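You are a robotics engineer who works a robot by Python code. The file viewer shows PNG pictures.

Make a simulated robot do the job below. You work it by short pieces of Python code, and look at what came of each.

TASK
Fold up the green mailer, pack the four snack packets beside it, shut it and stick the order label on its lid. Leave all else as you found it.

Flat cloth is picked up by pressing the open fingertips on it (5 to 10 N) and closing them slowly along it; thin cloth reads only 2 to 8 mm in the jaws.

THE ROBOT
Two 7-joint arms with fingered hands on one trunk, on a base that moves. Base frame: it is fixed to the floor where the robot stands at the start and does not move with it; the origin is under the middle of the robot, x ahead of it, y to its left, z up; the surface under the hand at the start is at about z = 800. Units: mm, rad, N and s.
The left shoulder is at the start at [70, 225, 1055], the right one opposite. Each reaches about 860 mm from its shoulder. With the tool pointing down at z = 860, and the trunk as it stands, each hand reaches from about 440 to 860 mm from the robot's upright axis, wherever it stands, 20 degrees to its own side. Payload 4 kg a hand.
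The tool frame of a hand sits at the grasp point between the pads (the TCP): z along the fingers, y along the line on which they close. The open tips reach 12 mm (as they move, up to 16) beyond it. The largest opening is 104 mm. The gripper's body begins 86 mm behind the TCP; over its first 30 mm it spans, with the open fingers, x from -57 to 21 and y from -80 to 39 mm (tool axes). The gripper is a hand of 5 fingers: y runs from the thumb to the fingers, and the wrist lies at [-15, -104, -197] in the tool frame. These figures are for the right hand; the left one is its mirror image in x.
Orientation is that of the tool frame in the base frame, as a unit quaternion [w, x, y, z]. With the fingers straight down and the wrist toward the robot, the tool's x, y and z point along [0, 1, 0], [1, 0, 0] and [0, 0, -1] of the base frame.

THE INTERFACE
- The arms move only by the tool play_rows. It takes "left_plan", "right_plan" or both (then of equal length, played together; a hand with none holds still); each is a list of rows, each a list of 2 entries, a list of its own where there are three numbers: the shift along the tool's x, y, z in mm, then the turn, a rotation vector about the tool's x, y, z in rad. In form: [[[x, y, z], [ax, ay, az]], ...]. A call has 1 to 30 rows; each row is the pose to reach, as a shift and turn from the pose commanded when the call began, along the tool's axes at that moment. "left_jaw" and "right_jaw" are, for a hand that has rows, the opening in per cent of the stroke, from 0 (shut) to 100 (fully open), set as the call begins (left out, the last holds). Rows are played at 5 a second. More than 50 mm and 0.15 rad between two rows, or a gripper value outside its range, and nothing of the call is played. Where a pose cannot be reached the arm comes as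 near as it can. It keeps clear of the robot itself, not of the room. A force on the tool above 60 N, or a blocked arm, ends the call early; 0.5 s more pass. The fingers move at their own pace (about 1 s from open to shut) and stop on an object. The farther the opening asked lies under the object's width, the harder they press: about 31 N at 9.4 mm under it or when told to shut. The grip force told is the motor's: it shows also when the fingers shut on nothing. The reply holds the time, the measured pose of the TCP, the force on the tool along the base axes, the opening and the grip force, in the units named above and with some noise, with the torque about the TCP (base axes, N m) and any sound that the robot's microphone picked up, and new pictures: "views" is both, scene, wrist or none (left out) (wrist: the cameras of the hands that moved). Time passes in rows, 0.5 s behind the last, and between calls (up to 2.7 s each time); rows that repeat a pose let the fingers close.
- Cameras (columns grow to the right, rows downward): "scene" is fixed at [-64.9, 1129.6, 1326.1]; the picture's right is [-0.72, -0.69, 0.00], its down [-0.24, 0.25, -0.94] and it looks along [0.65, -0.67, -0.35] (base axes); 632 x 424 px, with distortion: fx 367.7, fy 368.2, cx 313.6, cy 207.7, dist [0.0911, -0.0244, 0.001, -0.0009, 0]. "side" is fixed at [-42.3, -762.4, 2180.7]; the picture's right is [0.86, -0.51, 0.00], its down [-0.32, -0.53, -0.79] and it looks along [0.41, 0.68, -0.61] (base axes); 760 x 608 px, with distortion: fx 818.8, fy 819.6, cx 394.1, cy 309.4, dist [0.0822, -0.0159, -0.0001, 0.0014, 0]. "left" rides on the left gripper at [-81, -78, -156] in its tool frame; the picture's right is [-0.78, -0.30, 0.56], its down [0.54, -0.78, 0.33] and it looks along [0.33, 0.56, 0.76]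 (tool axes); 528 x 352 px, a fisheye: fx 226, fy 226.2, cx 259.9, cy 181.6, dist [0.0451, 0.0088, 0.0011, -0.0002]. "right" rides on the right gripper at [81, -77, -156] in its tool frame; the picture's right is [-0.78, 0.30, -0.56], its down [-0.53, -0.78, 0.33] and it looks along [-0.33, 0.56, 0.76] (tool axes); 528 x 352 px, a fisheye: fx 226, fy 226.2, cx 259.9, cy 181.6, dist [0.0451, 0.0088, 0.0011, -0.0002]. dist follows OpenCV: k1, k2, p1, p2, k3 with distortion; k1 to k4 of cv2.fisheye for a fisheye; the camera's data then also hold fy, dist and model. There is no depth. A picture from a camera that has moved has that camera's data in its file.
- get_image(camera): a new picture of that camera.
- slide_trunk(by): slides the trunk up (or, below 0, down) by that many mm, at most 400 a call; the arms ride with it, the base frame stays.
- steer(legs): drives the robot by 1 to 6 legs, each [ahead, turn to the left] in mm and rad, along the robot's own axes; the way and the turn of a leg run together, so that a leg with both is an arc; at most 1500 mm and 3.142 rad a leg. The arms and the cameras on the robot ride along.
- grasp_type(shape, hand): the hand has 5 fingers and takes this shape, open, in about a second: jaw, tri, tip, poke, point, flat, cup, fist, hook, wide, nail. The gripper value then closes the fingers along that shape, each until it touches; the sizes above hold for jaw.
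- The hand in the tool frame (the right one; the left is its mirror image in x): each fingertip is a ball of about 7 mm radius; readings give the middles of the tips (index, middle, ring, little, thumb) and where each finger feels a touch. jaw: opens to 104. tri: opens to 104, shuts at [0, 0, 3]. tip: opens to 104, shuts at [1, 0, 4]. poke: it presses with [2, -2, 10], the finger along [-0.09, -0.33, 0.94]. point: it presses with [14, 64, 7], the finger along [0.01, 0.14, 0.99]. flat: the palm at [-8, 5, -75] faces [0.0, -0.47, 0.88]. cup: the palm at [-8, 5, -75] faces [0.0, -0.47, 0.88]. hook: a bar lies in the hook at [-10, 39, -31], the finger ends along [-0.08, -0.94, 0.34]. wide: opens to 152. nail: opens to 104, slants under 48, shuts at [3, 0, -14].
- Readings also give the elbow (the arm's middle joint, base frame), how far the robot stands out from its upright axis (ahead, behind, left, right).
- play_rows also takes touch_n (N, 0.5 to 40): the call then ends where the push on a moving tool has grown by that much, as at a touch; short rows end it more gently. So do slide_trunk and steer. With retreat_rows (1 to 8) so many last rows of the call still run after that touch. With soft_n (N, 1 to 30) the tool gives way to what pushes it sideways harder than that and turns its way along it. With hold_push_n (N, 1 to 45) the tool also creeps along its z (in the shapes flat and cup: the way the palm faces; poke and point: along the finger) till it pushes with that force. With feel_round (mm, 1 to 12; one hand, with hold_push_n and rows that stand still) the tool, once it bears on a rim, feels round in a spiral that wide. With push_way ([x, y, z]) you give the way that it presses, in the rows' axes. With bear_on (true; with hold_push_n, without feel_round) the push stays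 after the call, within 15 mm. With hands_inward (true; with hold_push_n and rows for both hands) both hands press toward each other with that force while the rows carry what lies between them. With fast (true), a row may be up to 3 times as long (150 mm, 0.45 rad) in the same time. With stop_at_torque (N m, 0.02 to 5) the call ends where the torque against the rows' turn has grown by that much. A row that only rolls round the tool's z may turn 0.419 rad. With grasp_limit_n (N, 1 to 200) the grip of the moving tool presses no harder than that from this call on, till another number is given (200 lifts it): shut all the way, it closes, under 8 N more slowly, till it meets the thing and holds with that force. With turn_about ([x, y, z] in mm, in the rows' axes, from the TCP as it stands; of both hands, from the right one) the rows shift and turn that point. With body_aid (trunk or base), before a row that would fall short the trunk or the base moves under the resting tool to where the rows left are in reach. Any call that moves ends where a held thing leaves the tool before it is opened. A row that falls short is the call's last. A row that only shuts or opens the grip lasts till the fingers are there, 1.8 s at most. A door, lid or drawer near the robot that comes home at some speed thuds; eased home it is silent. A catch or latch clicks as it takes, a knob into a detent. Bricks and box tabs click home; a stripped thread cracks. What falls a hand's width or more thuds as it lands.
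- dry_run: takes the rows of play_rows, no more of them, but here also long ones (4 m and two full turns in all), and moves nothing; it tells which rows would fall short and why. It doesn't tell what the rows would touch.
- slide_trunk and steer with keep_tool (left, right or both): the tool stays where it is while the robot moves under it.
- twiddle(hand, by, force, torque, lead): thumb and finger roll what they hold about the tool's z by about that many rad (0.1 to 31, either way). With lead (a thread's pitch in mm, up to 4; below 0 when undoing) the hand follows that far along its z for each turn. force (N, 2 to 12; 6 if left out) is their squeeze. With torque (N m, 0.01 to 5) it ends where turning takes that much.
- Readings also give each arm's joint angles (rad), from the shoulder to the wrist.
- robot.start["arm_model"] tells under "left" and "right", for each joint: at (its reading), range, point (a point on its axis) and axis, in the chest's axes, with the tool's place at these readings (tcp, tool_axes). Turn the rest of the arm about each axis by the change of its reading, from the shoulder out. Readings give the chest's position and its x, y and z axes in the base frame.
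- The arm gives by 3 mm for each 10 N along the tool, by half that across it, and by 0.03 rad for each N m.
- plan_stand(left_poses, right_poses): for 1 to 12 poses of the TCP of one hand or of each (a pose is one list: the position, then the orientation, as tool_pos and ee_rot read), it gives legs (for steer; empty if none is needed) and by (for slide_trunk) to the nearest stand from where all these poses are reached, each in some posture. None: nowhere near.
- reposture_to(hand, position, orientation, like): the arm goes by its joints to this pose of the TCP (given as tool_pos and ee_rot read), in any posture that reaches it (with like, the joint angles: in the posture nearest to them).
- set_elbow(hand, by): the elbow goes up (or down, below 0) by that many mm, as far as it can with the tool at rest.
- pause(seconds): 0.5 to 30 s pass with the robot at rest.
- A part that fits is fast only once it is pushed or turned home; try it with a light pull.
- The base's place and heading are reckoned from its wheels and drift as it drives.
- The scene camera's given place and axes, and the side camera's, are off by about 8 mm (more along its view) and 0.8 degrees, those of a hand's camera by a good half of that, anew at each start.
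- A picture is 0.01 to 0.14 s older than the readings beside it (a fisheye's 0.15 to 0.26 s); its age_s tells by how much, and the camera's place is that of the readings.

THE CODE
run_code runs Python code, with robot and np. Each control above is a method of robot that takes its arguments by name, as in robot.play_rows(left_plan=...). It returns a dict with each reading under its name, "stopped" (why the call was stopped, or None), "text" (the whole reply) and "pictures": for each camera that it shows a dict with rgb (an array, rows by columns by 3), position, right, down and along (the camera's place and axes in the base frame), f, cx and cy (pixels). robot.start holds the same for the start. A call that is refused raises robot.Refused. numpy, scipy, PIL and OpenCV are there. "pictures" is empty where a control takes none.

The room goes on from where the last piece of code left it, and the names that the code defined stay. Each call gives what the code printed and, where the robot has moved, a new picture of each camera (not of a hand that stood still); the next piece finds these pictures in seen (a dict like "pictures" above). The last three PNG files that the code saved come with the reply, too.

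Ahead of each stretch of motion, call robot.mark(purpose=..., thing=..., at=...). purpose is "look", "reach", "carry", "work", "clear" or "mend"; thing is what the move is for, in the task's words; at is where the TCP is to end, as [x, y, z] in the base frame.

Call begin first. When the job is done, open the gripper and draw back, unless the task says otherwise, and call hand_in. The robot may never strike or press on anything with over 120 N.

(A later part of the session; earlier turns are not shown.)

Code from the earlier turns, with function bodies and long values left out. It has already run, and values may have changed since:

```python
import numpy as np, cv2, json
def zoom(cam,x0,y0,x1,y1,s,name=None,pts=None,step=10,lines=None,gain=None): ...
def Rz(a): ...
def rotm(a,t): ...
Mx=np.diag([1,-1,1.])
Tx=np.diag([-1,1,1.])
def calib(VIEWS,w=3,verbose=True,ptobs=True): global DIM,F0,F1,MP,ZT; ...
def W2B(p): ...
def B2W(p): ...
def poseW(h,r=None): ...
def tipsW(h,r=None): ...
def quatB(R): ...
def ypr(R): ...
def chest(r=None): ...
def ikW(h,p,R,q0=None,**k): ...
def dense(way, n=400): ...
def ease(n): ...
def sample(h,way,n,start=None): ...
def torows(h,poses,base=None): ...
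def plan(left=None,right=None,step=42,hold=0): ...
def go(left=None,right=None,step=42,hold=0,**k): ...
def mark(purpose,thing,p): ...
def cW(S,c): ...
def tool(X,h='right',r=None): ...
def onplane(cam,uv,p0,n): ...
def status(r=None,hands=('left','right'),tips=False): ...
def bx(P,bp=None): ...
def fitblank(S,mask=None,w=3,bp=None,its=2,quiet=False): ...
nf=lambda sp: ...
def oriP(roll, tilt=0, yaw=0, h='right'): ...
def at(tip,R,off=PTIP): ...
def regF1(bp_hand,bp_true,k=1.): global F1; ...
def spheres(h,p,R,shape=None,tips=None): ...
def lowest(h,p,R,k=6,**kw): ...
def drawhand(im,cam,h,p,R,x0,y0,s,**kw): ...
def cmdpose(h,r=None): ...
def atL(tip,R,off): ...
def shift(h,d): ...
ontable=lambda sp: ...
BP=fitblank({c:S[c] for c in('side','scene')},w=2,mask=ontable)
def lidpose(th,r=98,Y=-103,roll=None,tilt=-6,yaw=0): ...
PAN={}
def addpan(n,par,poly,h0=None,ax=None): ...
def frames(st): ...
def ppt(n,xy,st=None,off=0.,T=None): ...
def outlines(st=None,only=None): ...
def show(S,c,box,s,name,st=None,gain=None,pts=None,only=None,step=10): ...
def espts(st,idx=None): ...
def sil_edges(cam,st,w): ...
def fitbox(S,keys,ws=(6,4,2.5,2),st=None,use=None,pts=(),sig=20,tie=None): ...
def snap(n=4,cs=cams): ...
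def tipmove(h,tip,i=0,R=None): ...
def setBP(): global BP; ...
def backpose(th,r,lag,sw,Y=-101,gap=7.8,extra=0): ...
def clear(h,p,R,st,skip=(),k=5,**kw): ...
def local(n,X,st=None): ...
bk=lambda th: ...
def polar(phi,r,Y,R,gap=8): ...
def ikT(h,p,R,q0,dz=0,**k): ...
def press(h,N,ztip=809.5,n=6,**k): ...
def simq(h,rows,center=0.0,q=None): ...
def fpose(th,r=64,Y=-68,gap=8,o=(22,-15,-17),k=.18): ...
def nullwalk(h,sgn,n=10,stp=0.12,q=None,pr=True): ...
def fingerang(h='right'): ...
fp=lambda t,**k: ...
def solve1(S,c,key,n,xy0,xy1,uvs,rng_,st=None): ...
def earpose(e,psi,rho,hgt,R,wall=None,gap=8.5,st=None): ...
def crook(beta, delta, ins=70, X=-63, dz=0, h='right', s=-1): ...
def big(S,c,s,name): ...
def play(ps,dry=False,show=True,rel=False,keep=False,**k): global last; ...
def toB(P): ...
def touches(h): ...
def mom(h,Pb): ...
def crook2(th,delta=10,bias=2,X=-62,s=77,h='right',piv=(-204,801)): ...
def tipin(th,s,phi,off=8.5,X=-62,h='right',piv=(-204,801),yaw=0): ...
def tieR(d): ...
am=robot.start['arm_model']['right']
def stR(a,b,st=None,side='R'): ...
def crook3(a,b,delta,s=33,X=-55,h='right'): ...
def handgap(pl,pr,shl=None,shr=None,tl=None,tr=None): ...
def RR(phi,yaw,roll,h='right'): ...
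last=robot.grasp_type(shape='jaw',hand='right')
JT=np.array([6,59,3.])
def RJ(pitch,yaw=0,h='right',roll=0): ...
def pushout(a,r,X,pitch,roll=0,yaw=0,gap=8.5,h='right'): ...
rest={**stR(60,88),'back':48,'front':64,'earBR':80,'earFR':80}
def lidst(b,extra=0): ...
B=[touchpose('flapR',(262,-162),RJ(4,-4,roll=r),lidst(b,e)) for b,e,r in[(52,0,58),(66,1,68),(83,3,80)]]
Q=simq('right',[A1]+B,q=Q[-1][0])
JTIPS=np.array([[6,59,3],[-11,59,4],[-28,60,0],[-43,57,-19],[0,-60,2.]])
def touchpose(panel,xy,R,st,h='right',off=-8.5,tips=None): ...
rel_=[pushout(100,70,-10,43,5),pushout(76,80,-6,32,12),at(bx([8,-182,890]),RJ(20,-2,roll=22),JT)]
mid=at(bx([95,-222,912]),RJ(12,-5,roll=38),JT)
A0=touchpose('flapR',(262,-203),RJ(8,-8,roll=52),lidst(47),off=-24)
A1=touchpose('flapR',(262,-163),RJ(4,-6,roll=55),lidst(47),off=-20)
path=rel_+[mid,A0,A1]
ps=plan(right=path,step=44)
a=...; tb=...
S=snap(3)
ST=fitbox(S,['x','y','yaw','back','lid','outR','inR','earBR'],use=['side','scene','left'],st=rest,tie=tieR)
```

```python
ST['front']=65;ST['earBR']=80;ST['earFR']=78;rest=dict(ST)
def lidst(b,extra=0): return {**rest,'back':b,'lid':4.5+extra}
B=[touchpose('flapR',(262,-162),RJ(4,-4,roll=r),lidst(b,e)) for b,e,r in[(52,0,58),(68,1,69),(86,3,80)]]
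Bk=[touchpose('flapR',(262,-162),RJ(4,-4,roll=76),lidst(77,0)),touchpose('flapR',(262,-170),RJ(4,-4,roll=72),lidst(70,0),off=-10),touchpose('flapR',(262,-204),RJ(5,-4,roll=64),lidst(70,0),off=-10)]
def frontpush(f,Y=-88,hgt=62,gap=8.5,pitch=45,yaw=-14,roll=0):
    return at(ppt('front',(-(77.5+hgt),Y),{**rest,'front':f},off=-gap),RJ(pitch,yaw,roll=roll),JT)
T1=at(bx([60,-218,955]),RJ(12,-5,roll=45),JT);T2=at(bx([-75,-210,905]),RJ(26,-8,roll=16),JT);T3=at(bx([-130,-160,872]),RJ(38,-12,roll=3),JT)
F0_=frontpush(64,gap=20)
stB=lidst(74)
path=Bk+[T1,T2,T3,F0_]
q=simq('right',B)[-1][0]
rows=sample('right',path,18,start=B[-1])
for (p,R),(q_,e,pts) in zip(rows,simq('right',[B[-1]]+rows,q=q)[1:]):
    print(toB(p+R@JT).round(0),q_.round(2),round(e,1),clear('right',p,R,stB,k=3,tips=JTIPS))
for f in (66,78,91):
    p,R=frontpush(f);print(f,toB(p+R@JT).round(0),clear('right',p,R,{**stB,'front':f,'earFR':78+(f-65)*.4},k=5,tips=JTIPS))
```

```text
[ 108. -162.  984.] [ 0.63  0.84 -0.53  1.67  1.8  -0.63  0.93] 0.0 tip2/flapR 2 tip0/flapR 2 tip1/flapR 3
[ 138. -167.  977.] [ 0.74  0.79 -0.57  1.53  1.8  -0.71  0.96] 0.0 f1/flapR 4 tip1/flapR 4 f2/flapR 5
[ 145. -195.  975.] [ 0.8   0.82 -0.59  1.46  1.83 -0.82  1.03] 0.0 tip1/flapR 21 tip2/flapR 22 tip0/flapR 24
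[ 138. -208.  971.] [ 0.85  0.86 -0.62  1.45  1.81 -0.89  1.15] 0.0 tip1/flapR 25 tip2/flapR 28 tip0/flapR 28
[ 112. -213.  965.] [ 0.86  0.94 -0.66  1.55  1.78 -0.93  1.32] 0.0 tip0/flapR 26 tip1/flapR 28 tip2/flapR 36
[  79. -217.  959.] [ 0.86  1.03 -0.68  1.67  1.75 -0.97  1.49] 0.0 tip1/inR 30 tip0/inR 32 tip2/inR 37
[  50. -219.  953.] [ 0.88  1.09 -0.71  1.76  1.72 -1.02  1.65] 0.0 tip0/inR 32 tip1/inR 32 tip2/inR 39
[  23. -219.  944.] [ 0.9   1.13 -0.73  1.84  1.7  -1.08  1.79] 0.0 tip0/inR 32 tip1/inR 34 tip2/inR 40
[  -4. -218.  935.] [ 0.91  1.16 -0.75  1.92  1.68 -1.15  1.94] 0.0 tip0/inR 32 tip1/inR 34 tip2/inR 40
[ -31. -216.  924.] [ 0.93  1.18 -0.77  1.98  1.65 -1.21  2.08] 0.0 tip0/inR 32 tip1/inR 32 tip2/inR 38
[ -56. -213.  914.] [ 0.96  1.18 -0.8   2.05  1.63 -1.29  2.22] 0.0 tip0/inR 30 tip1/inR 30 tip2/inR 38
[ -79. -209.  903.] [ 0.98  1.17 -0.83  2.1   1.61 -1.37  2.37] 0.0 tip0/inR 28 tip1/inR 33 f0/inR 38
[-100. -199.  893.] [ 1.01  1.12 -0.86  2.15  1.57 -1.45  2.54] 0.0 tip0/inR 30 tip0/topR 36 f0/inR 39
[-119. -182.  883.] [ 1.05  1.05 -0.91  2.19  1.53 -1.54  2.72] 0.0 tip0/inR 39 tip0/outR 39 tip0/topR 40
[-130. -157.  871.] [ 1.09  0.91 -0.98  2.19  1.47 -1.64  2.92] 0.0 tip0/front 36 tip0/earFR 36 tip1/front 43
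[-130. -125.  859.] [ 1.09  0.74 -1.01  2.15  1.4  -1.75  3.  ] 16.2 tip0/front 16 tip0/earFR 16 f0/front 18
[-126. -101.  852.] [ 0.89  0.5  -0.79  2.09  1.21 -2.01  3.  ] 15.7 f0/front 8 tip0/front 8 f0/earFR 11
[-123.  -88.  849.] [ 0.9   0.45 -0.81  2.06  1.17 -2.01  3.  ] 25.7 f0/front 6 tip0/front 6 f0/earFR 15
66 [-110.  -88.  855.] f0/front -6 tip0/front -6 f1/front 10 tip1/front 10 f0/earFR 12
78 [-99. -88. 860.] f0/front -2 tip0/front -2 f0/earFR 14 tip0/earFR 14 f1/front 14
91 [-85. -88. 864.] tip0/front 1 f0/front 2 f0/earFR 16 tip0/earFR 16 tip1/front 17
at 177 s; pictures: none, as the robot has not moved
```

```python
rng=np.array(am['range'])
def mind(h,p,R,st,skip=(),**kw):
    n,P,r=spheres(h,p,R,**kw);T=frames(st);best=(1e9,'')
    for pn,d in PAN.items():
        Rr,t=T[pn];Q=(P-t)@Rr;poly=d['poly'].astype(np.float32)
        for i in np.where(np.abs(Q[:,2])-r<best[0])[0]:
            if (n[i],pn) in skip or n[i] in skip: continue
            ins=-cv2.pointPolygonTest(poly,(float(Q[i,0]),float(Q[i,1])),True);v=np.hypot(max(ins,0),Q[i,2])-r[i]-.8
            if v<best[0]: best=(v,n[i]+'/'+pn)
    return best
res=[]
q0=np.array([1.05,1.05,-.91,2.19,1.53,-1.54,2.5])
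for pitch in (25,40,55):
  for yaw in (-8,0):
    for roll in (10,25,40):
      for Y in (-100,-70):
        m=9;c=(99,'')
        for f,g in((64,20),(91,8.5)):
            p,R=frontpush(f,Y,68,g,pitch,yaw,roll);q,e,_,_=ikW('right',p,R,q0)
            m=min(m,np.min(np.minimum(q-rng[:,0],rng[:,1]-q))-e/50)
            c=min(c,mind('right',p,R,{**stB,'front':f,'earFR':85},skip=[('tip0','front'),('f0','front')],tips=JTIPS))
        res.append((round(m,2),pitch,yaw,roll,Y,round(c[0]),c[1],q.round(2).tolist()))
for r in sorted(res,reverse=True)[:22]: print(r)
```

```text
(np.float64(0.31), 25, 0, 10, -70, 17, 'f1/front', [1.18, 0.84, -1.15, 2.05, 1.5, -1.3, 2.59])
(np.float64(0.31), 25, 0, 10, -100, 3, 'f0/earFR', [1.17, 0.92, -1.14, 2.06, 1.55, -1.29, 2.51])
(np.float64(0.23), 40, 0, 10, -100, 7, 'f0/earFR', [1.44, 0.78, -1.4, 2.04, 1.5, -1.43, 2.68])
(np.float64(0.23), 25, -8, 10, -100, 5, 'f0/earFR', [1.1, 0.91, -1.08, 2.12, 1.45, -1.31, 2.7])
(np.float64(0.21), 55, 0, 25, -100, 10, 'tip0/earFR', [1.57, 0.66, -1.57, 2.13, 1.32, -1.53, 2.68])
(np.float64(0.21), 40, 0, 25, -70, 16, 'tip1/front', [1.29, 0.75, -1.28, 2.17, 1.25, -1.45, 2.61])
(np.float64(0.18), 40, 0, 25, -100, 7, 'f0/earFR', [1.27, 0.84, -1.26, 2.19, 1.28, -1.42, 2.54])
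(np.float64(0.18), 25, 0, 25, -70, 16, 'tip1/front', [0.98, 0.87, -1.0, 2.2, 1.28, -1.27, 2.45])
(np.float64(0.18), 25, 0, 25, -100, 4, 'f0/earFR', [0.97, 0.97, -0.99, 2.2, 1.35, -1.23, 2.37])
(np.float64(0.17), 55, -8, 40, -70, 15, 'tip1/front', [1.45, 0.59, -1.51, 2.21, 1.09, -1.61, 2.73])
(np.float64(0.17), 40, -8, 25, -100, 8, 'f0/earFR', [1.24, 0.8, -1.24, 2.21, 1.21, -1.49, 2.72])
(np.float64(0.16), 25, -8, 10, -70, 17, 'tip1/front', [1.1, 0.81, -1.07, 2.11, 1.38, -1.35, 2.77])
(np.float64(0.15), 55, 0, 40, -70, 14, 'tip1/front', [1.43, 0.65, -1.49, 2.23, 1.09, -1.55, 2.55])
(np.float64(0.15), 55, 0, 25, -70, 16, 'tip1/front', [1.58, 0.57, -1.59, 2.09, 1.32, -1.53, 2.74])
(np.float64(0.15), 40, 0, 10, -70, 17, 'tip1/front', [1.45, 0.69, -1.42, 2.01, 1.48, -1.43, 2.75])
(np.float64(0.14), 40, -8, 25, -70, 16, 'tip1/front', [1.25, 0.7, -1.25, 2.18, 1.18, -1.52, 2.78])
(np.float64(0.13), 55, -8, 40, -100, 11, 'tip0/earFR', [1.43, 0.7, -1.48, 2.26, 1.08, -1.59, 2.66])
(np.float64(0.13), 25, -8, 25, -70, 16, 'tip1/front', [0.89, 0.81, -0.92, 2.25, 1.14, -1.37, 2.63])
(np.float64(0.12), 25, -8, 25, -100, 6, 'f0/earFR', [0.89, 0.93, -0.91, 2.26, 1.21, -1.3, 2.57])
(np.float64(0.11), 55, 0, 40, -100, 10, 'tip0/earFR', [1.41, 0.75, -1.46, 2.27, 1.09, -1.53, 2.48])
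(np.float64(0.09), 40, 0, 40, -70, 14, 'tip1/front', [1.09, 0.81, -1.15, 2.29, 1.03, -1.42, 2.41])
(np.float64(0.09), 25, 0, 40, -70, 14, 'tip1/front', [0.77, 0.92, -0.89, 2.3, 1.07, -1.17, 2.28])
at 177 s; pictures: none, as the robot has not moved
```

```python
FP=dict(Y=-80,hgt=66,pitch=28,yaw=-2,roll=14)
T2=at(bx([-70,-210,908]),RJ(20,-4,roll=24),JT);T3=at(bx([-130,-160,876]),RJ(26,-3,roll=15),JT)
F0_=frontpush(64,gap=20,**FP)
mark('work','green mailer: back wall',B[-1][0])
go(right=B,step=40)
print(touches('right'))
mark('reach','green mailer: front wall',F0_[0])
ps=plan(right=Bk+[T1,T2,T3,F0_],step=44)
ps['right']=[touchpose('flapR',(262,-162),RJ(4,-4,roll=79),lidst(83,1))]+ps['right']
print([ (round(float(np.min(np.minimum(q-rng[:,0],rng[:,1]-q))),2),round(e)) for q,e,_ in simq('right',ps['right'])])
play(ps,keep=True)
S=snap(3)
ST=fitbox(S,['x','y','yaw','back','lid','outR','inR','earBR'],use=['side','scene','left'],st={**rest,'back':73},tie=tieR);setBP()
show(S,'side',(140,260,420,570),4,'a.png');show(S,'left',(100,0,450,250),3.3,'b.png',gain=.8);show(S,'scene',(240,150,480,360),4.5,'c.png');
```

```text
t 178.5 stopped: None {'left_still pressing with': 30, 'left_touch': [[-6.3, -4.6, 8.1], None, None, None, None], 'right_touch': [None, None, None, [-43.9, 49.4, -23.3], None]}
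  right jaw p [-135.8 -156.2  987.7] ypr [ -2.9 -10.   86.1] F [0.8 0.3 0.8] w 103.7 g 0.0 q [ 0.56  0.87 -0.5   1.74  1.82 -0.58  0.89]
    tips [[-76.7, -155.7, 982.3], [-193.3, -151.2, 998.1]]
{3: [70.2, -189.1, 937.5]}
[(0.82, 0), (0.86, 0), (1.0, 0), (1.03, 0), (1.03, 0), (0.9, 0), (0.77, 0), (0.66, 0), (0.55, 0), (0.43, 0), (0.32, 0), (0.24, 0), (0.24, 0), (0.25, 0), (0.27, 0)]
t 182.9 stopped: None {'left_still pressing with': 30, 'left_touch': [[-6.0, -4.4, 7.9], None, None, None, None]}
  right jaw p [-318.8  -58.   902.5] ypr [-62.3 -58.9  24.2] F [-0.5 -0.3 -0.6] w 101.1 g 0.0 q [ 0.96  0.86 -1.    2.26  1.31 -1.41  2.68]
    tips [[-299.4, -82.8, 851.6], [-332.6, -29.3, 951.8]]
{'x': -172.4, 'y': 2.9, 'yaw': 1.7, 'back': 76.5, 'lid': 2.5, 'outR': 52.6, 'inR': 13.1, 'earBR': 80.3} med res 0.30
  edges {'base': 11, 'front': 50, 'back': 1, 'lid': 7, 'tuck': 75, 'flapL': 44, 'earFL': 4, 'earBL': 22, 'inL': 42, 'flapR': 61, 'earFR': 11, 'earBR': 6, 'outR': 15, 'topR': 9, 'inR': 85, 'outL': 2}
at 183 s; pictures: scene, right, side, a.png, b.png, c.png
```

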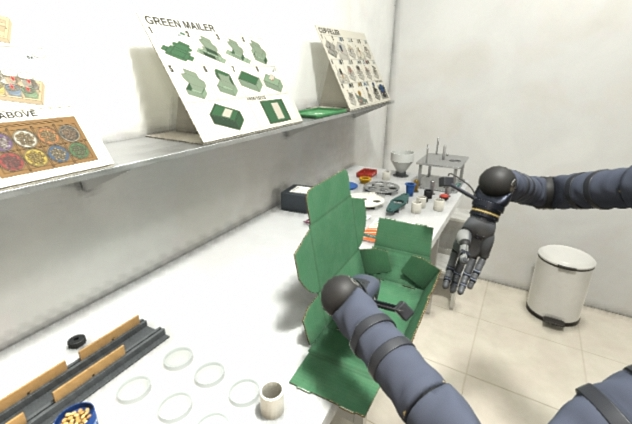

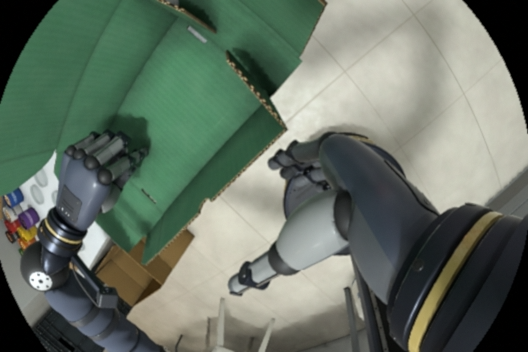

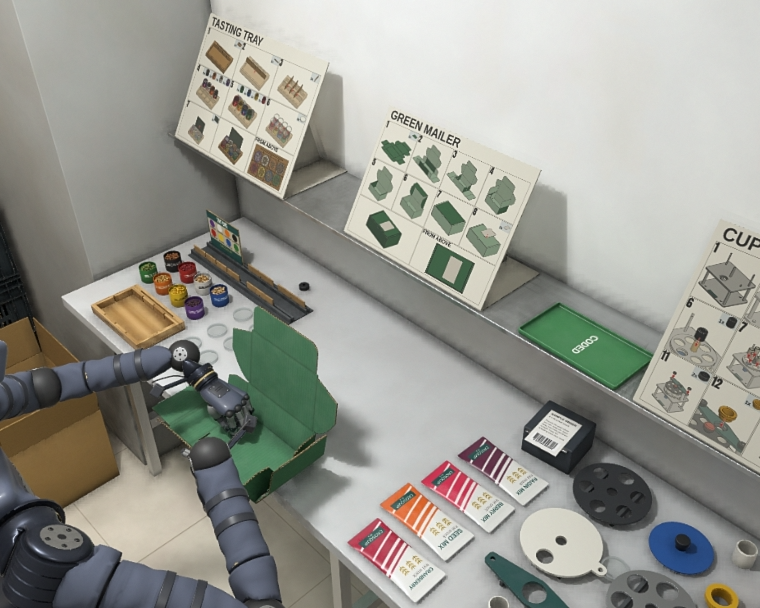

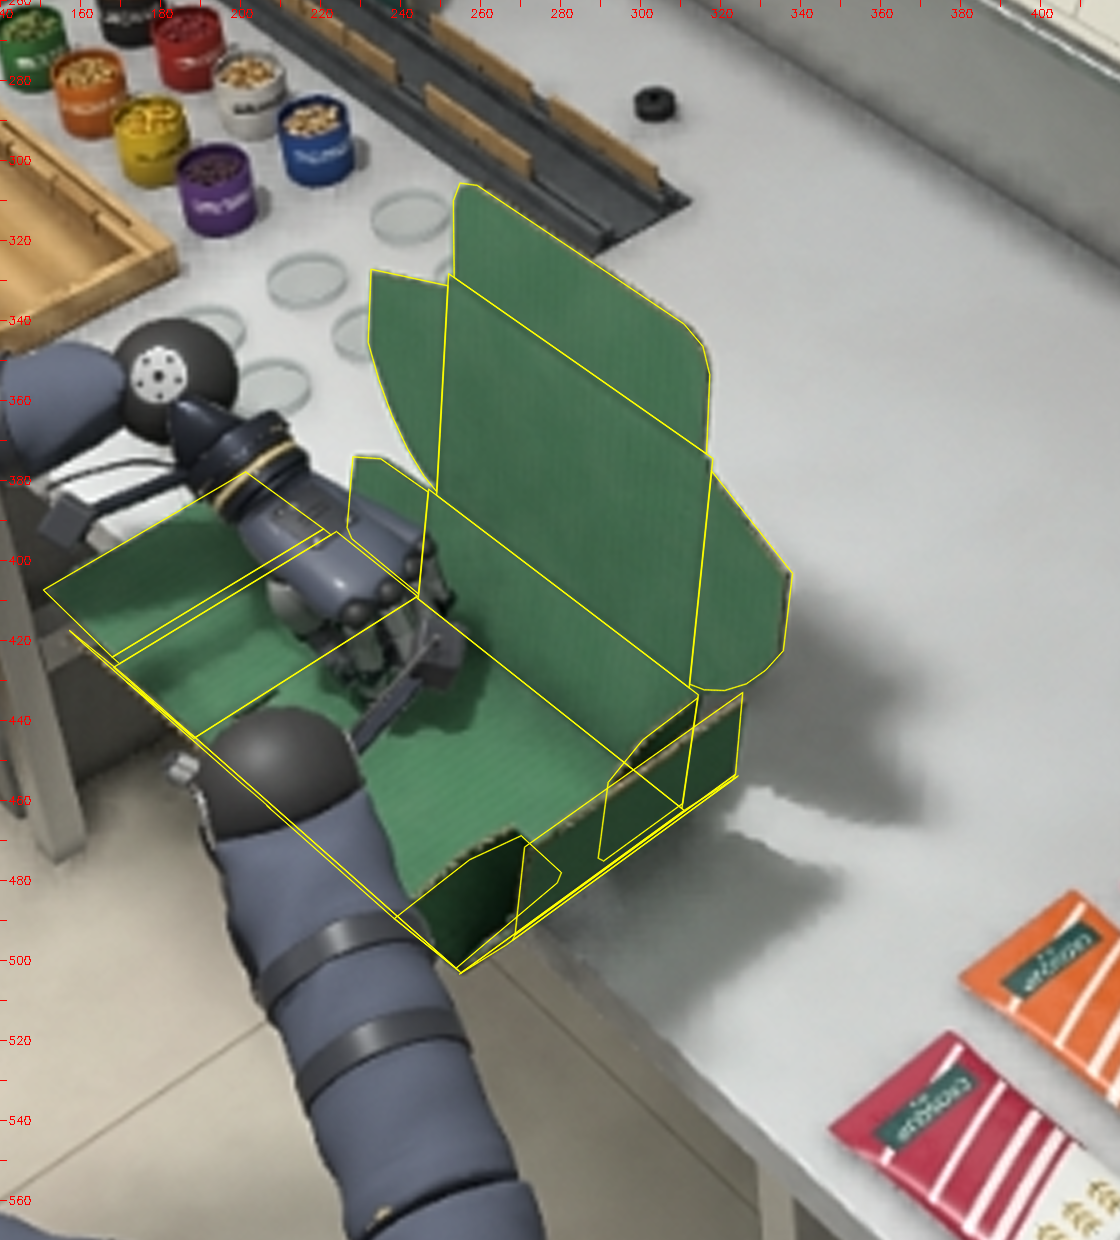

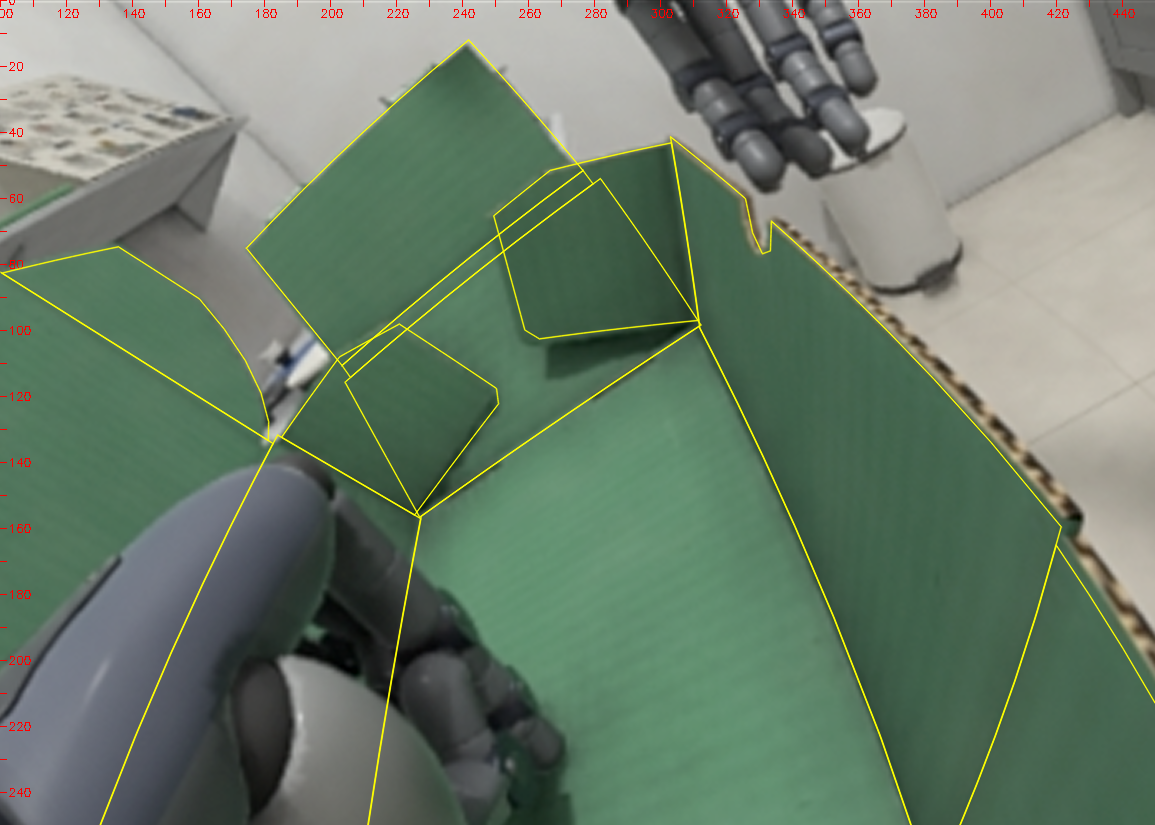

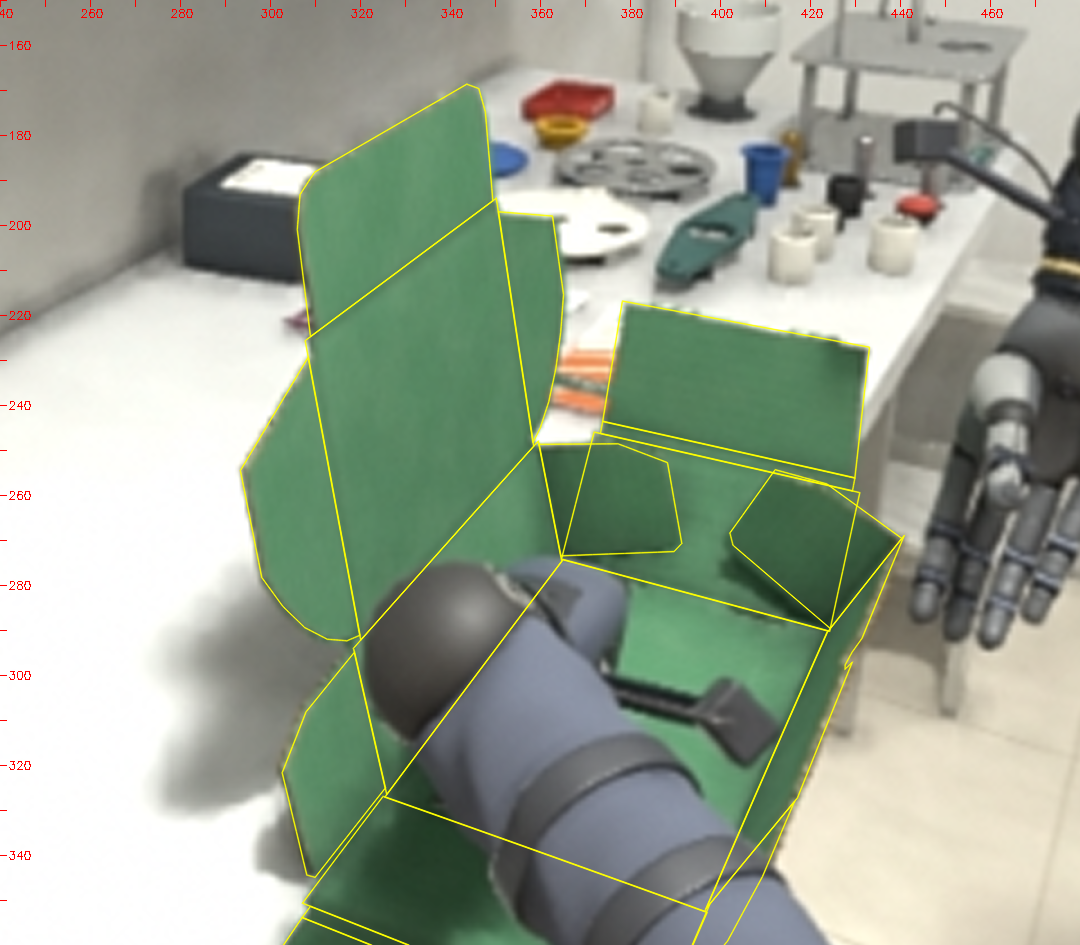

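```python
def RK(pitch,lean=0,roll=0,h='right'):
    R=rotm([0,-1,0],np.radians(lean))@rotm([1,0,0],-np.radians(pitch))@oriP(roll)
    return Rz(BP[2])@(R if h=='right' else Mx@R@Tx)
print((RK(80,10)@[0,0,-1]).round(2))
T35=np.array([[6,25,7],[-11,25,7],[-27.5,26,3],[-42.5,26,-13],[0,-26,6.]])
def thumbpose(a,b,s,pitch,X=-42,lean=6,roll=0,gap=8.5,h='right',tips=None):
    side='R' if h=='right' else 'L';sy=-1 if h=='right' else 1;tips=T35 if tips is None else tips
    c=ppt('in'+side,(X,sy*(204+s)),stR(a,b,side=side),off=-gap)
    R=RK(pitch,lean,roll,h);return c-R@(tips[4]*[-sy,1,1]),R
stF={**ST,'front':82,'earFR':88,'earBR':88}
key=[(53,79,60,24),(72,99,61,27),(90,120,62,36),(90,145,56,60),(90,168,44,72),(90,188,37,76),(90,210,38,78),(90,228,48,79),(90,238,58,80)]
path=[thumbpose(*k) for k in key]
Q=simq('right',[at(bx([-130,-170,885]),RJ(26,-3,roll=12),JT)]+path)[1:]
for k,(p,R),(q,e,pts) in zip(key,path,Q):
    print(k,toB(p).round(0),toB(p+R@T35[0]).round(0),q.round(2),round(e,1),handgap(poseW('left'),(p,R),tr=T35),'|',clear('right',p,R,stR(k[0],k[1],stF),k=5,tips=T35))
p,R=path[-1];print(clear('right',p,R,stR(90,238,{**stF,'back':90,'lid':4}),k=12,tips=T35))
```

```text
[-0.17 -0.18  0.97]
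(53, 79, 60, 24) [ -40. -206.  905.] [ -31. -210.  880.] [ 0.96  1.02 -0.87  1.74  1.67 -1.42  2.13] 0.0 f1/thtip 221 | thtip/inR 1 th/inR 16 tip0/inR 29 tip1/inR 29 tip1/topR 32
(72, 99, 61, 27) [ -40. -162.  923.] [ -31. -167.  898.] [ 1.05  0.93 -0.91  1.8   1.59 -1.48  2.3 ] 0.0 f1/thtip 186 | thtip/inR 1 tip1/inR 15 tip0/inR 16 tip1/topR 16 tip0/topR 17
(90, 120, 62, 36) [ -40. -116.  926.] [ -32. -125.  902.] [ 1.16  0.78 -1.    1.83  1.45 -1.6   2.5 ] 0.0 f0/thtip 140 | thtip/inR 1 tip1/inR 4 tip0/inR 5 tip1/topR 6 tip2/inR 8
(90, 145, 56, 60) [ -41. -104.  917.] [ -33. -122.  899.] [ 1.34  0.56 -1.2   1.79  1.28 -1.92  2.7 ] 0.0 f0/thtip 120 | thtip/inR 1 tip1/inR 3 tip1/topR 3 tip0/inR 5 tip0/topR 5
(90, 168, 44, 72) [ -42. -104.  901.] [ -34. -126.  888.] [ 1.41  0.46 -1.36  1.74  1.24 -2.01  2.76] 0.5 f1/thtip 113 | tip1/topR -0 tip1/outR -0 tip0/topR 1 thtip/inR 1 tip0/outR 1
(90, 188, 37, 76) [ -42. -107.  889.] [ -35. -129.  877.] [ 1.44  0.44 -1.44  1.72  1.23 -2.01  2.79] 0.1 f1/thtip 112 | thtip/inR 1 tip1/outR 1 tip0/outR 1 tip0/earFR 2 tip1/earFR 2
(90, 210, 38, 78) [ -42. -106.  875.] [ -35. -129.  864.] [ 1.43  0.41 -1.48  1.7   1.21 -2.01  2.8 ] 0.0 f1/thtip 109 | thtip/inR 1 tip1/outR 1 tip0/outR 1 tip0/earFR 1 tip1/earFR 2
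(90, 228, 48, 79) [ -42. -104.  857.] [ -35. -127.  846.] [ 1.41  0.4  -1.51  1.68  1.18 -1.99  2.81] 0.0 f1/thtip 106 | tip1/outR -1 tip0/outR -1 tip0/earFR -1 tip1/earFR -0 tip2/outR 1
(90, 238, 58, 80) [ -42. -104.  843.] [ -35. -127.  832.] [ 1.39  0.38 -1.53  1.67  1.16 -1.98  2.82] 0.0 f1/thtip 107 | tip1/outR -1 tip0/outR -1 tip0/earFR -1 tip1/earFR -0 tip2/outR 1
tip1/outR -1 tip0/outR -1 tip0/earFR -1 tip1/earFR -0 tip2/outR 1 thtip/inR 1 f1/outR 2 tip2/earFR 2 f1/earFR 3 tip3/outR 5 tip3/earFR 6 tip3/front 6
at 183 s; pictures: none, as the robot has not moved
```

```python
rest=dict(ST)
Fp=[frontpush(f,**FP) for f in (68,80,90)]
mark('work','green mailer: front wall',Fp[-1][0])
ps=plan(right=Fp,step=20);ps['right']+=[frontpush(90,**FP),frontpush(85,**FP),frontpush(78,**FP)]
play(ps,keep=True)
P0=thumbpose(53,79,60,24,gap=22)
R1=RK(26,3,8)
path=[(bx([-122,-110,905]),R1),(bx([-118,-185,905]),R1),(bx([-80,-220,903]),RK(24,6,3)),P0]
ps=plan(right=path,step=44)
for p,R in ps['right']: print(toB(p).round(0),clear('right',p,R,{**rest,'front':82},k=2,tips=T35),'|',clear('right',p,R,{**rest,'front':82},k=2,tips=JTIPS))
```

```text
t 184.6 stopped: None {'left_still pressing with': 30, 'left_touch': [[-6.6, -4.8, 8.6], None, None, None, None]}
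  right jaw p [-291.1  -56.8  917.1] ypr [-62.2 -58.9  24.6] F [-0.3  0.3  0.3] w 101.1 g 0.0 q [ 1.01  0.82 -0.98  2.17  1.35 -1.44  2.63]
    tips [[-271.7, -81.6, 866.2], [-304.9, -28.2, 966.4]]
[-121.  -76.  911.] tip0/front 15 f0/front 15 | f0/front 8 tip0/front 8
[-122. -110.  905.] tip0/front 15 tip0/earFR 16 | tip0/front 17 tip0/earFR 17
[-121. -151.  905.] f0/inR 27 tip0/inR 27 | tip0/outR 20 f0/outR 24
[-116. -191.  905.] tip0/inR 30 tip0/topR 32 | tip0/outR 43 tip0/topR 44
[ -87. -219.  903.] thtip/inR 19 th/inR 34 | thtip/inR 19 th/inR 31
[ -56. -220.  902.] thtip/inR 14 th/inR 30 | thtip/inR 5 th/inR 23
[ -40. -220.  902.] thtip/inR 14 th/inR 29 | thtip/inR 4 th/inR 22
at 185 s; pictures: scene, right, side
```

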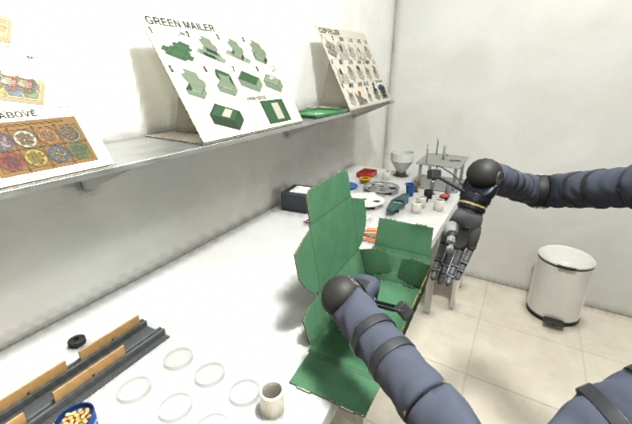

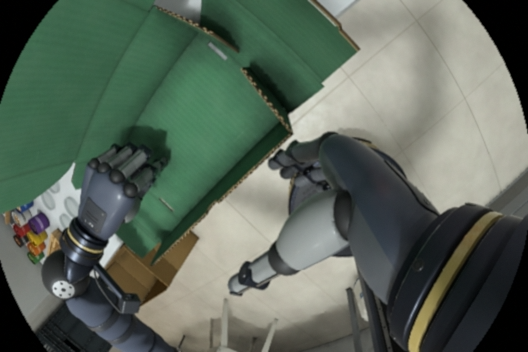

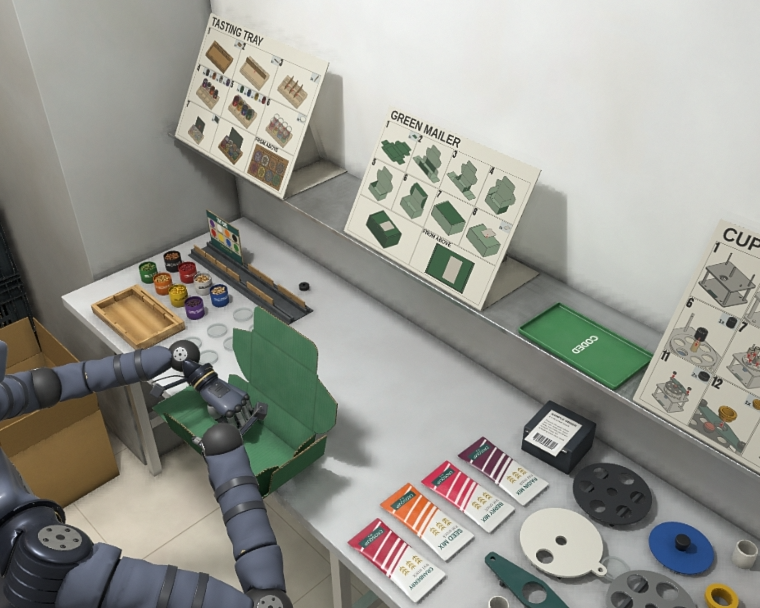

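```python
mark('reach','green mailer: right inner wall',P0[0])
play(ps,keep=True,right_jaw=35)
T35=np.array(last['right_fingertips']);print(T35.tolist())
key=[(55,82,60,24),(72,99,61,27),(90,120,62,36),(90,143,57,58)]
path=[thumbpose(*k) for k in key]
mark('work','green mailer: right inner wall',path[-1][0])
go(right=path,step=26,hold=2,keep=True)
print(touches('right'),mom('right',[0,-120.5,801]),mom('right',[0,-119,883]))
S=snap(3)
ST=fitbox(S,['x','y','yaw','back','lid','outR','inR'],use=['side','scene','left'],st=stR(90,143,stF),tie=tieR);setBP()
show(S,'right',(0,0,400,352),3,'a.png',gain=.8);show(S,'left',(100,0,450,250),3.3,'b.png',gain=.7);show(S,'scene',(330,200,460,320),8,'c.png',gain=.8);
```

```text
t 187.2 stopped: None {'left_still pressing with': 30, 'left_touch': [[-6.2, -1.1, 8.4], None, None, None, None]}
  right jaw p [-210.8 -214.   901.8] ypr [-74.2 -65.2  15.2] F [-0.3  0.5  0.2] w 35.5 g 0.0 q [ 0.94  1.05 -0.86  1.74  1.67 -1.41  2.09]
    tips [[-201.1, -219.9, 877.5], [-214.7, -200.9, 924.6]]
[[6.8, 25.5, 4.6], [-11.0, 25.3, 3.7], [-27.5, 26.1, 0.3], [-42.4, 27.7, -13.8], [-0.9, -26.4, 2.7]]
t 190.3 stopped: None {'left_mean force': [-8.31, 9.59, 30.25], 'left_still pressing with': 30, 'left_touch': [[-5.4, 2.6, 10.0], None, None, None, None], 'right_mean force': [0.18, 0.1, 1.37], 'right_touch': [None, None, None, None, [-2.9, -29.1, 12.5]]}
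  right jaw p [-211.7  -98.5  916.2] ypr [-84.3 -32.    7.1] F [-1.3 -0.1  1. ] w 35.7 g 0.1 q [ 1.37  0.59 -1.25  1.8   1.32 -1.84  2.7 ]
    tips [[-202.5, -117.4, 899.5], [-215.9, -75.2, 927.1]]
{4: [-45.9, -68.9, 920.8]} [ 0.06  0.08 -0.01] [ 0.07  0.06 -0.01]
{'x': -169.7, 'y': -6.4, 'yaw': 0.9, 'back': 73.0, 'lid': 2.5, 'outR': 90.8, 'inR': 28.8} med res 0.38
  edges {'base': 43, 'front': 47, 'back': 8, 'lid': 6, 'tuck': 75, 'flapL': 39, 'inL': 38, 'flapR': 50, 'earBR': 11, 'outR': 13, 'earBL': 12, 'outL': 6, 'earFR': 11, 'topR': 2, 'inR': 32, 'earFL': 6}
at 191 s; pictures: scene, right, left, side, a.png, b.png, c.png
```

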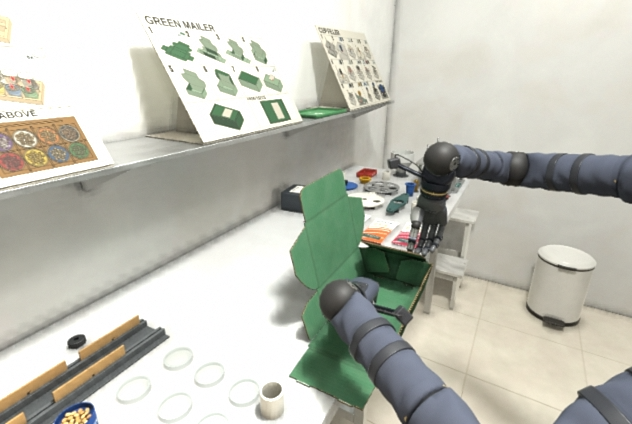

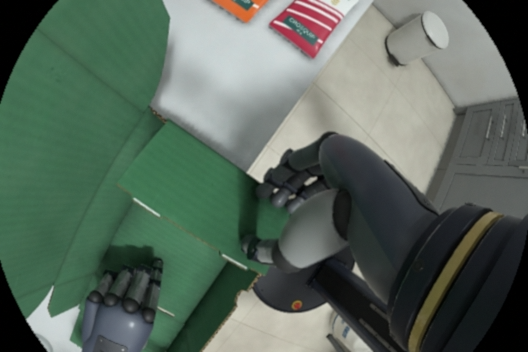

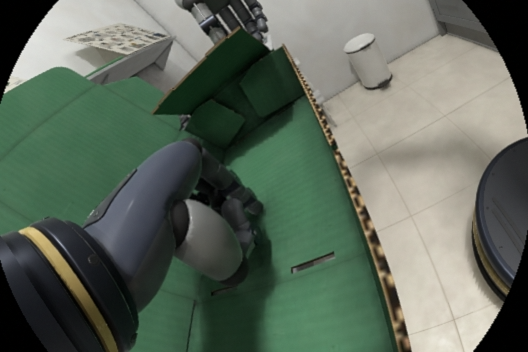

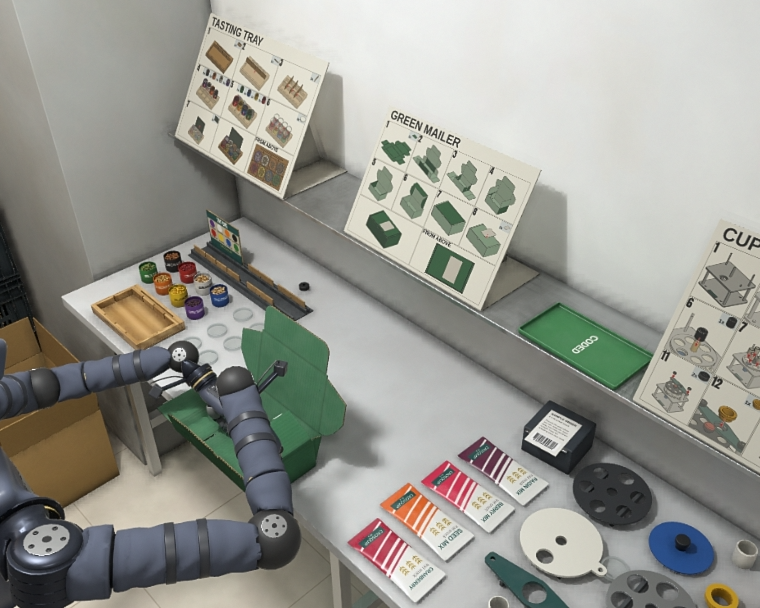

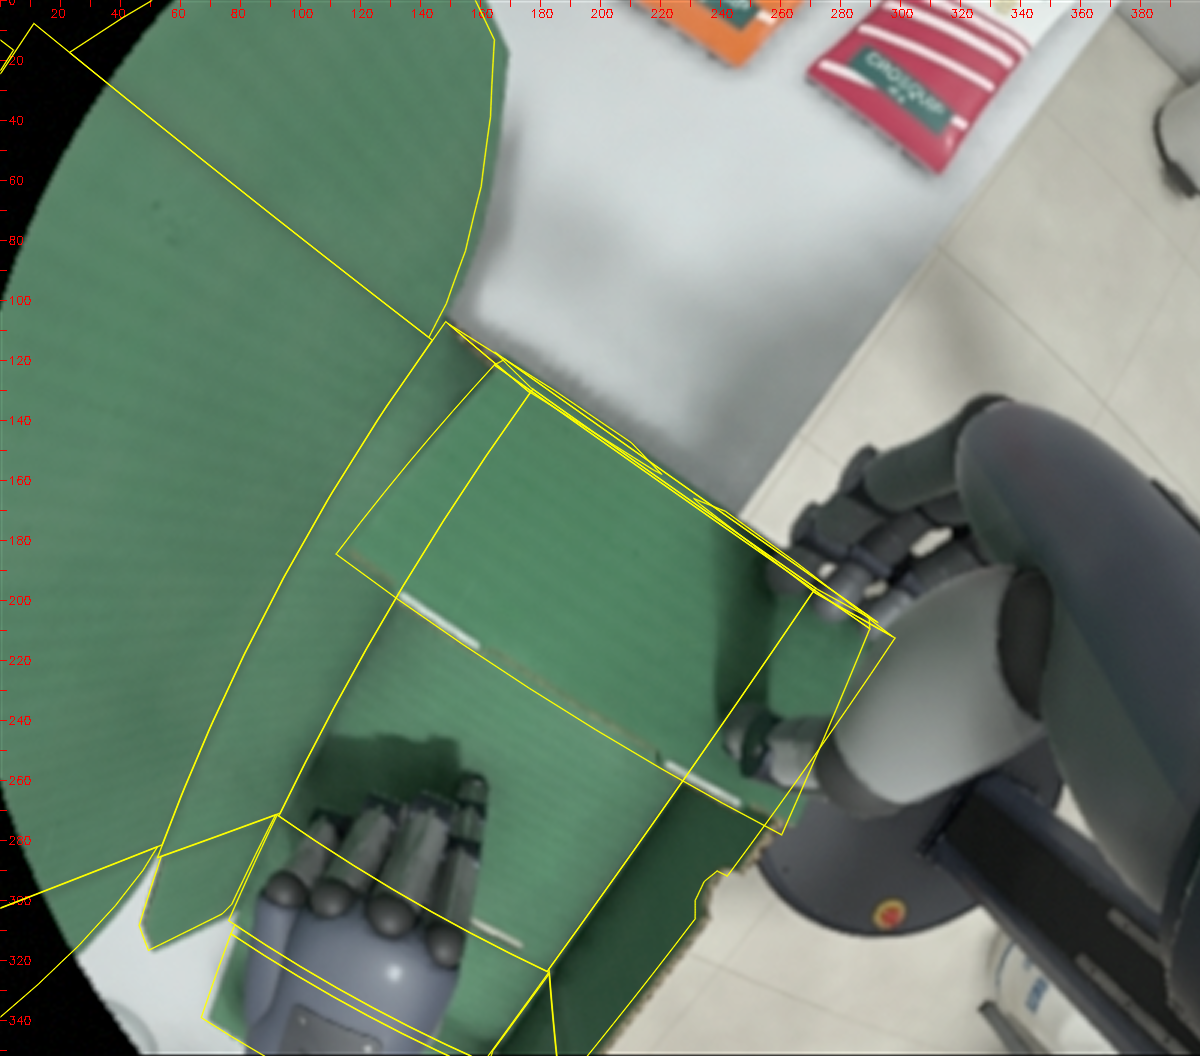

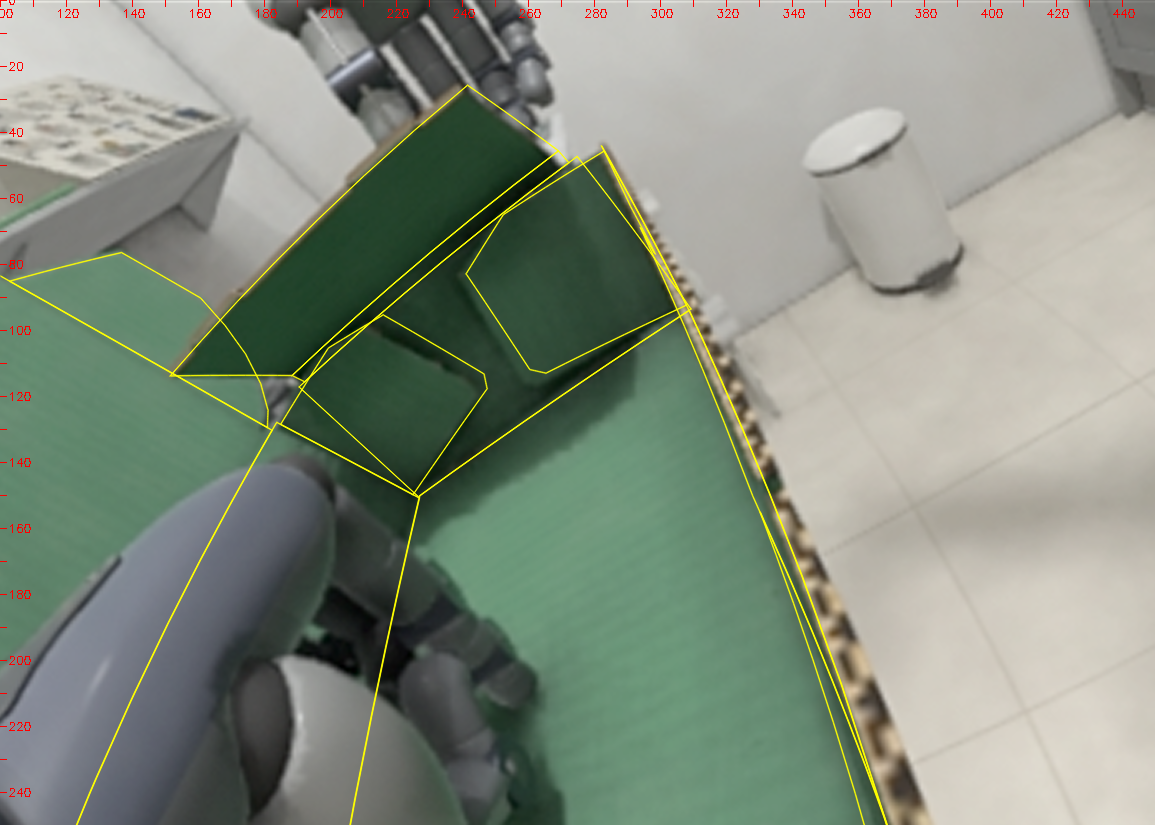

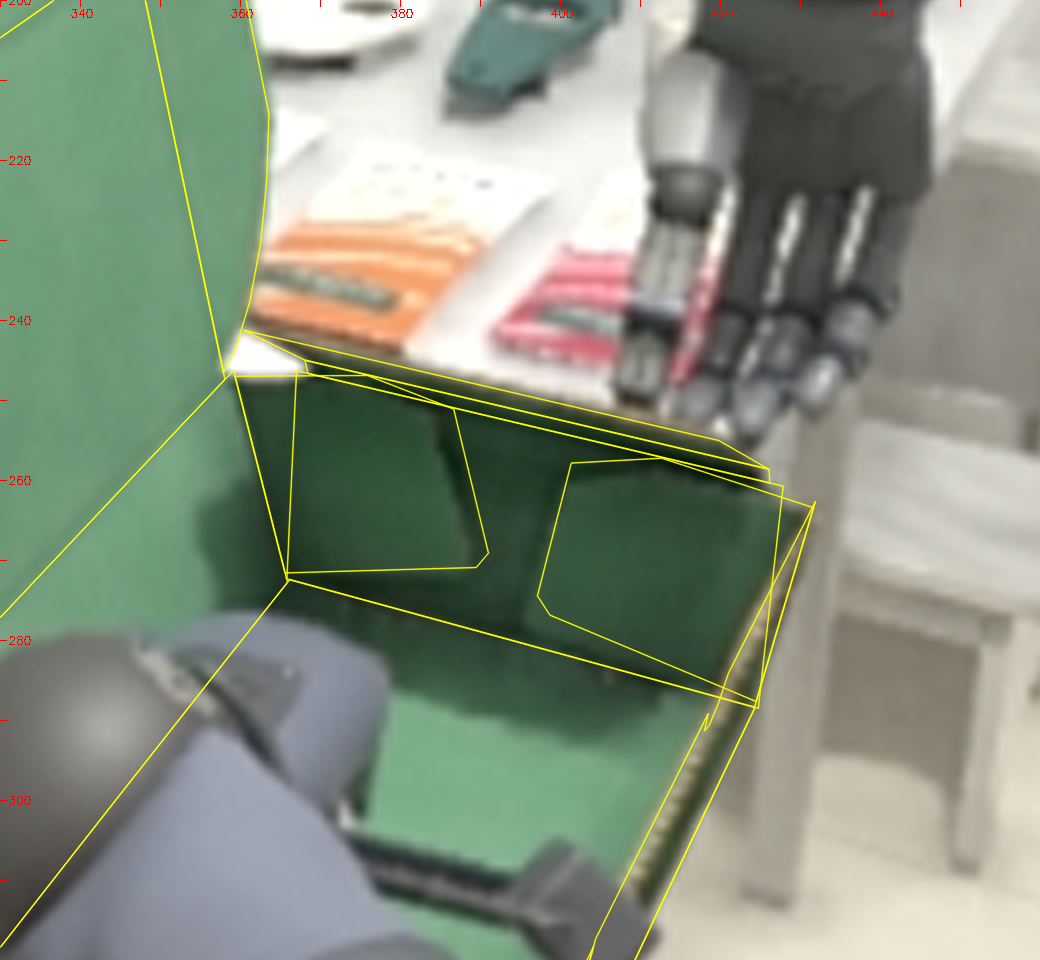

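```python
status()
print(touches('right'),touches('left'))
key=[(90,168,46,70),(89,188,38,74),(89,210,38,76),(89,228,48,77),(89,238,58,78)]
path=[thumbpose(*k) for k in key]
for k,(p,R) in zip(key,path): print(k,toB(p+R@T35[0]).round(0),toB(p+R@T35[4]).round(0))
mark('work','green mailer: right inner wall',path[-1][0])
go(right=path,step=12,keep=True,touch_n=9)
status(hands=['left'])
print(touches('right'),mom('right',[0,-120.5,801]),mom('right',[0,-119,883]))
S=snap(3)
tb=toB(tipsW('right')[4]);b=180-np.degrees(np.arctan2(tb[2]-884,tb[1]+118))+11;print('beta',b,tb)
ST=fitbox(S,['x','y','yaw','back','lid'],use=['side','scene','left'],st=stR(90,b,ST));setBP()
show(S,'right',(0,0,400,352),3,'a.png',gain=.8,only=['inR']);zoom(S['left'],150,20,340,180,6,'b.png',gain=.6);zoom(S['scene'],330,200,460,320,8,'c.png',gain=.7);
```

```text
t 190.3 stopped: None {'left_mean force': [-8.31, 9.59, 30.25], 'left_still pressing with': 30, 'left_touch': [[-5.4, 2.6, 10.0], None, None, None, None], 'right_mean force': [0.18, 0.1, 1.37], 'right_touch': [None, None, None, None, [-2.9, -29.1, 12.5]]}
  left poke p [-171.2   58.7  811.7] ypr [-82.1  20.8   0.1] F [-5.3 11.9 30.7] w 0.2 g 0.1 q [ 0.84  0.52 -0.86  1.38  1.73 -1.07 -1.03]
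  right jaw p [-211.7  -98.5  916.2] ypr [-84.3 -32.    7.1] F [-1.3 -0.1  1. ] w 35.7 g 0.1 q [ 1.37  0.59 -1.25  1.8   1.32 -1.84  2.7 ]
{4: [-47.4, -60.2, 920.8]} {0: [-5.1, 58.5, 803.3]}
(90, 168, 46, 70) [ -32. -124.  885.] [-42. -76. 904.]
(89, 188, 38, 74) [ -33. -130.  874.] [-42. -81. 890.]
(89, 210, 38, 76) [ -33. -131.  861.] [-42. -81. 875.]
(89, 228, 48, 77) [ -33. -129.  844.] [-42. -79. 856.]
(89, 238, 58, 78) [ -33. -129.  830.] [-42. -79. 841.]
t 193.2 stopped: stopped in row 8 (right hand): the force on the tool changed by as much as was asked; the commanded pose now lies on the row's line, as far along as the tool got {'left_still pressing with': 30, 'left_touch': [[-3.0, 13.2, 12.3], None, None, None, None], 'right_touch': [None, [-15.2, 23.8, 12.2], None, None, [-5.7, -26.7, 11.6]], 'stopped in row 8 (right hand)': "the force on the tool changed by as much as was asked; the commanded pose now lies on the row's line, as far along as the tool got"}
  right jaw p [-210.9 -105.3  906.7] ypr [-86.5 -20.5   6.5] F [-0.9  0.4  8.8] w 34.2 g 0.0 q [ 1.57  0.51 -1.53  1.75  1.38 -1.84  2.79]
    tips [[-202.3, -127.4, 894.2], [-212.3, -80.8, 912.7]]
t 193.2 stopped: stopped in row 8 (right hand): the force on the tool changed by as much as was asked; the commanded pose now lies on the row's line, as far along as the tool got {'left_still pressing with': 30, 'left_touch': [[-3.0, 13.2, 12.3], None, None, None, None], 'right_touch': [None, [-15.2, 23.8, 12.2], None, None, [-5.7, -26.7, 11.6]], 'stopped in row 8 (right hand)': "the force on the tool changed by as much as was asked; the commanded pose now lies on the row's line, as far along as the tool got"}
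  left poke p [-168.5   48.8  809.4] ypr [-82.   22.2   0.8] F [ 5.5 -7.5 31.4] w 0.2 g 0.1 q [ 0.83  0.51 -0.85  1.38  1.74 -1.05 -1.05]
{1: [-55.6, -116.3, 885.4], 4: [-48.3, -69.2, 904.7]} [0.06 0.4  0.03] [0.08 0.47 0.03]
beta 158.08996792642736 [-43.746 -73.699 912.67 ]
{'x': -168.7, 'y': -8.8, 'yaw': 0.8, 'back': 73.5, 'lid': 1.6} med res 0.31
  edges {'base': 48, 'front': 47, 'back': 9, 'lid': 8, 'tuck': 87, 'flapL': 44, 'inL': 43, 'flapR': 61, 'earBR': 15, 'outR': 24, 'earBL': 14, 'outL': 2, 'earFR': 14, 'topR': 11, 'inR': 21}
at 193 s; pictures: scene, right, left, side, a.png, b.png, c.png
```

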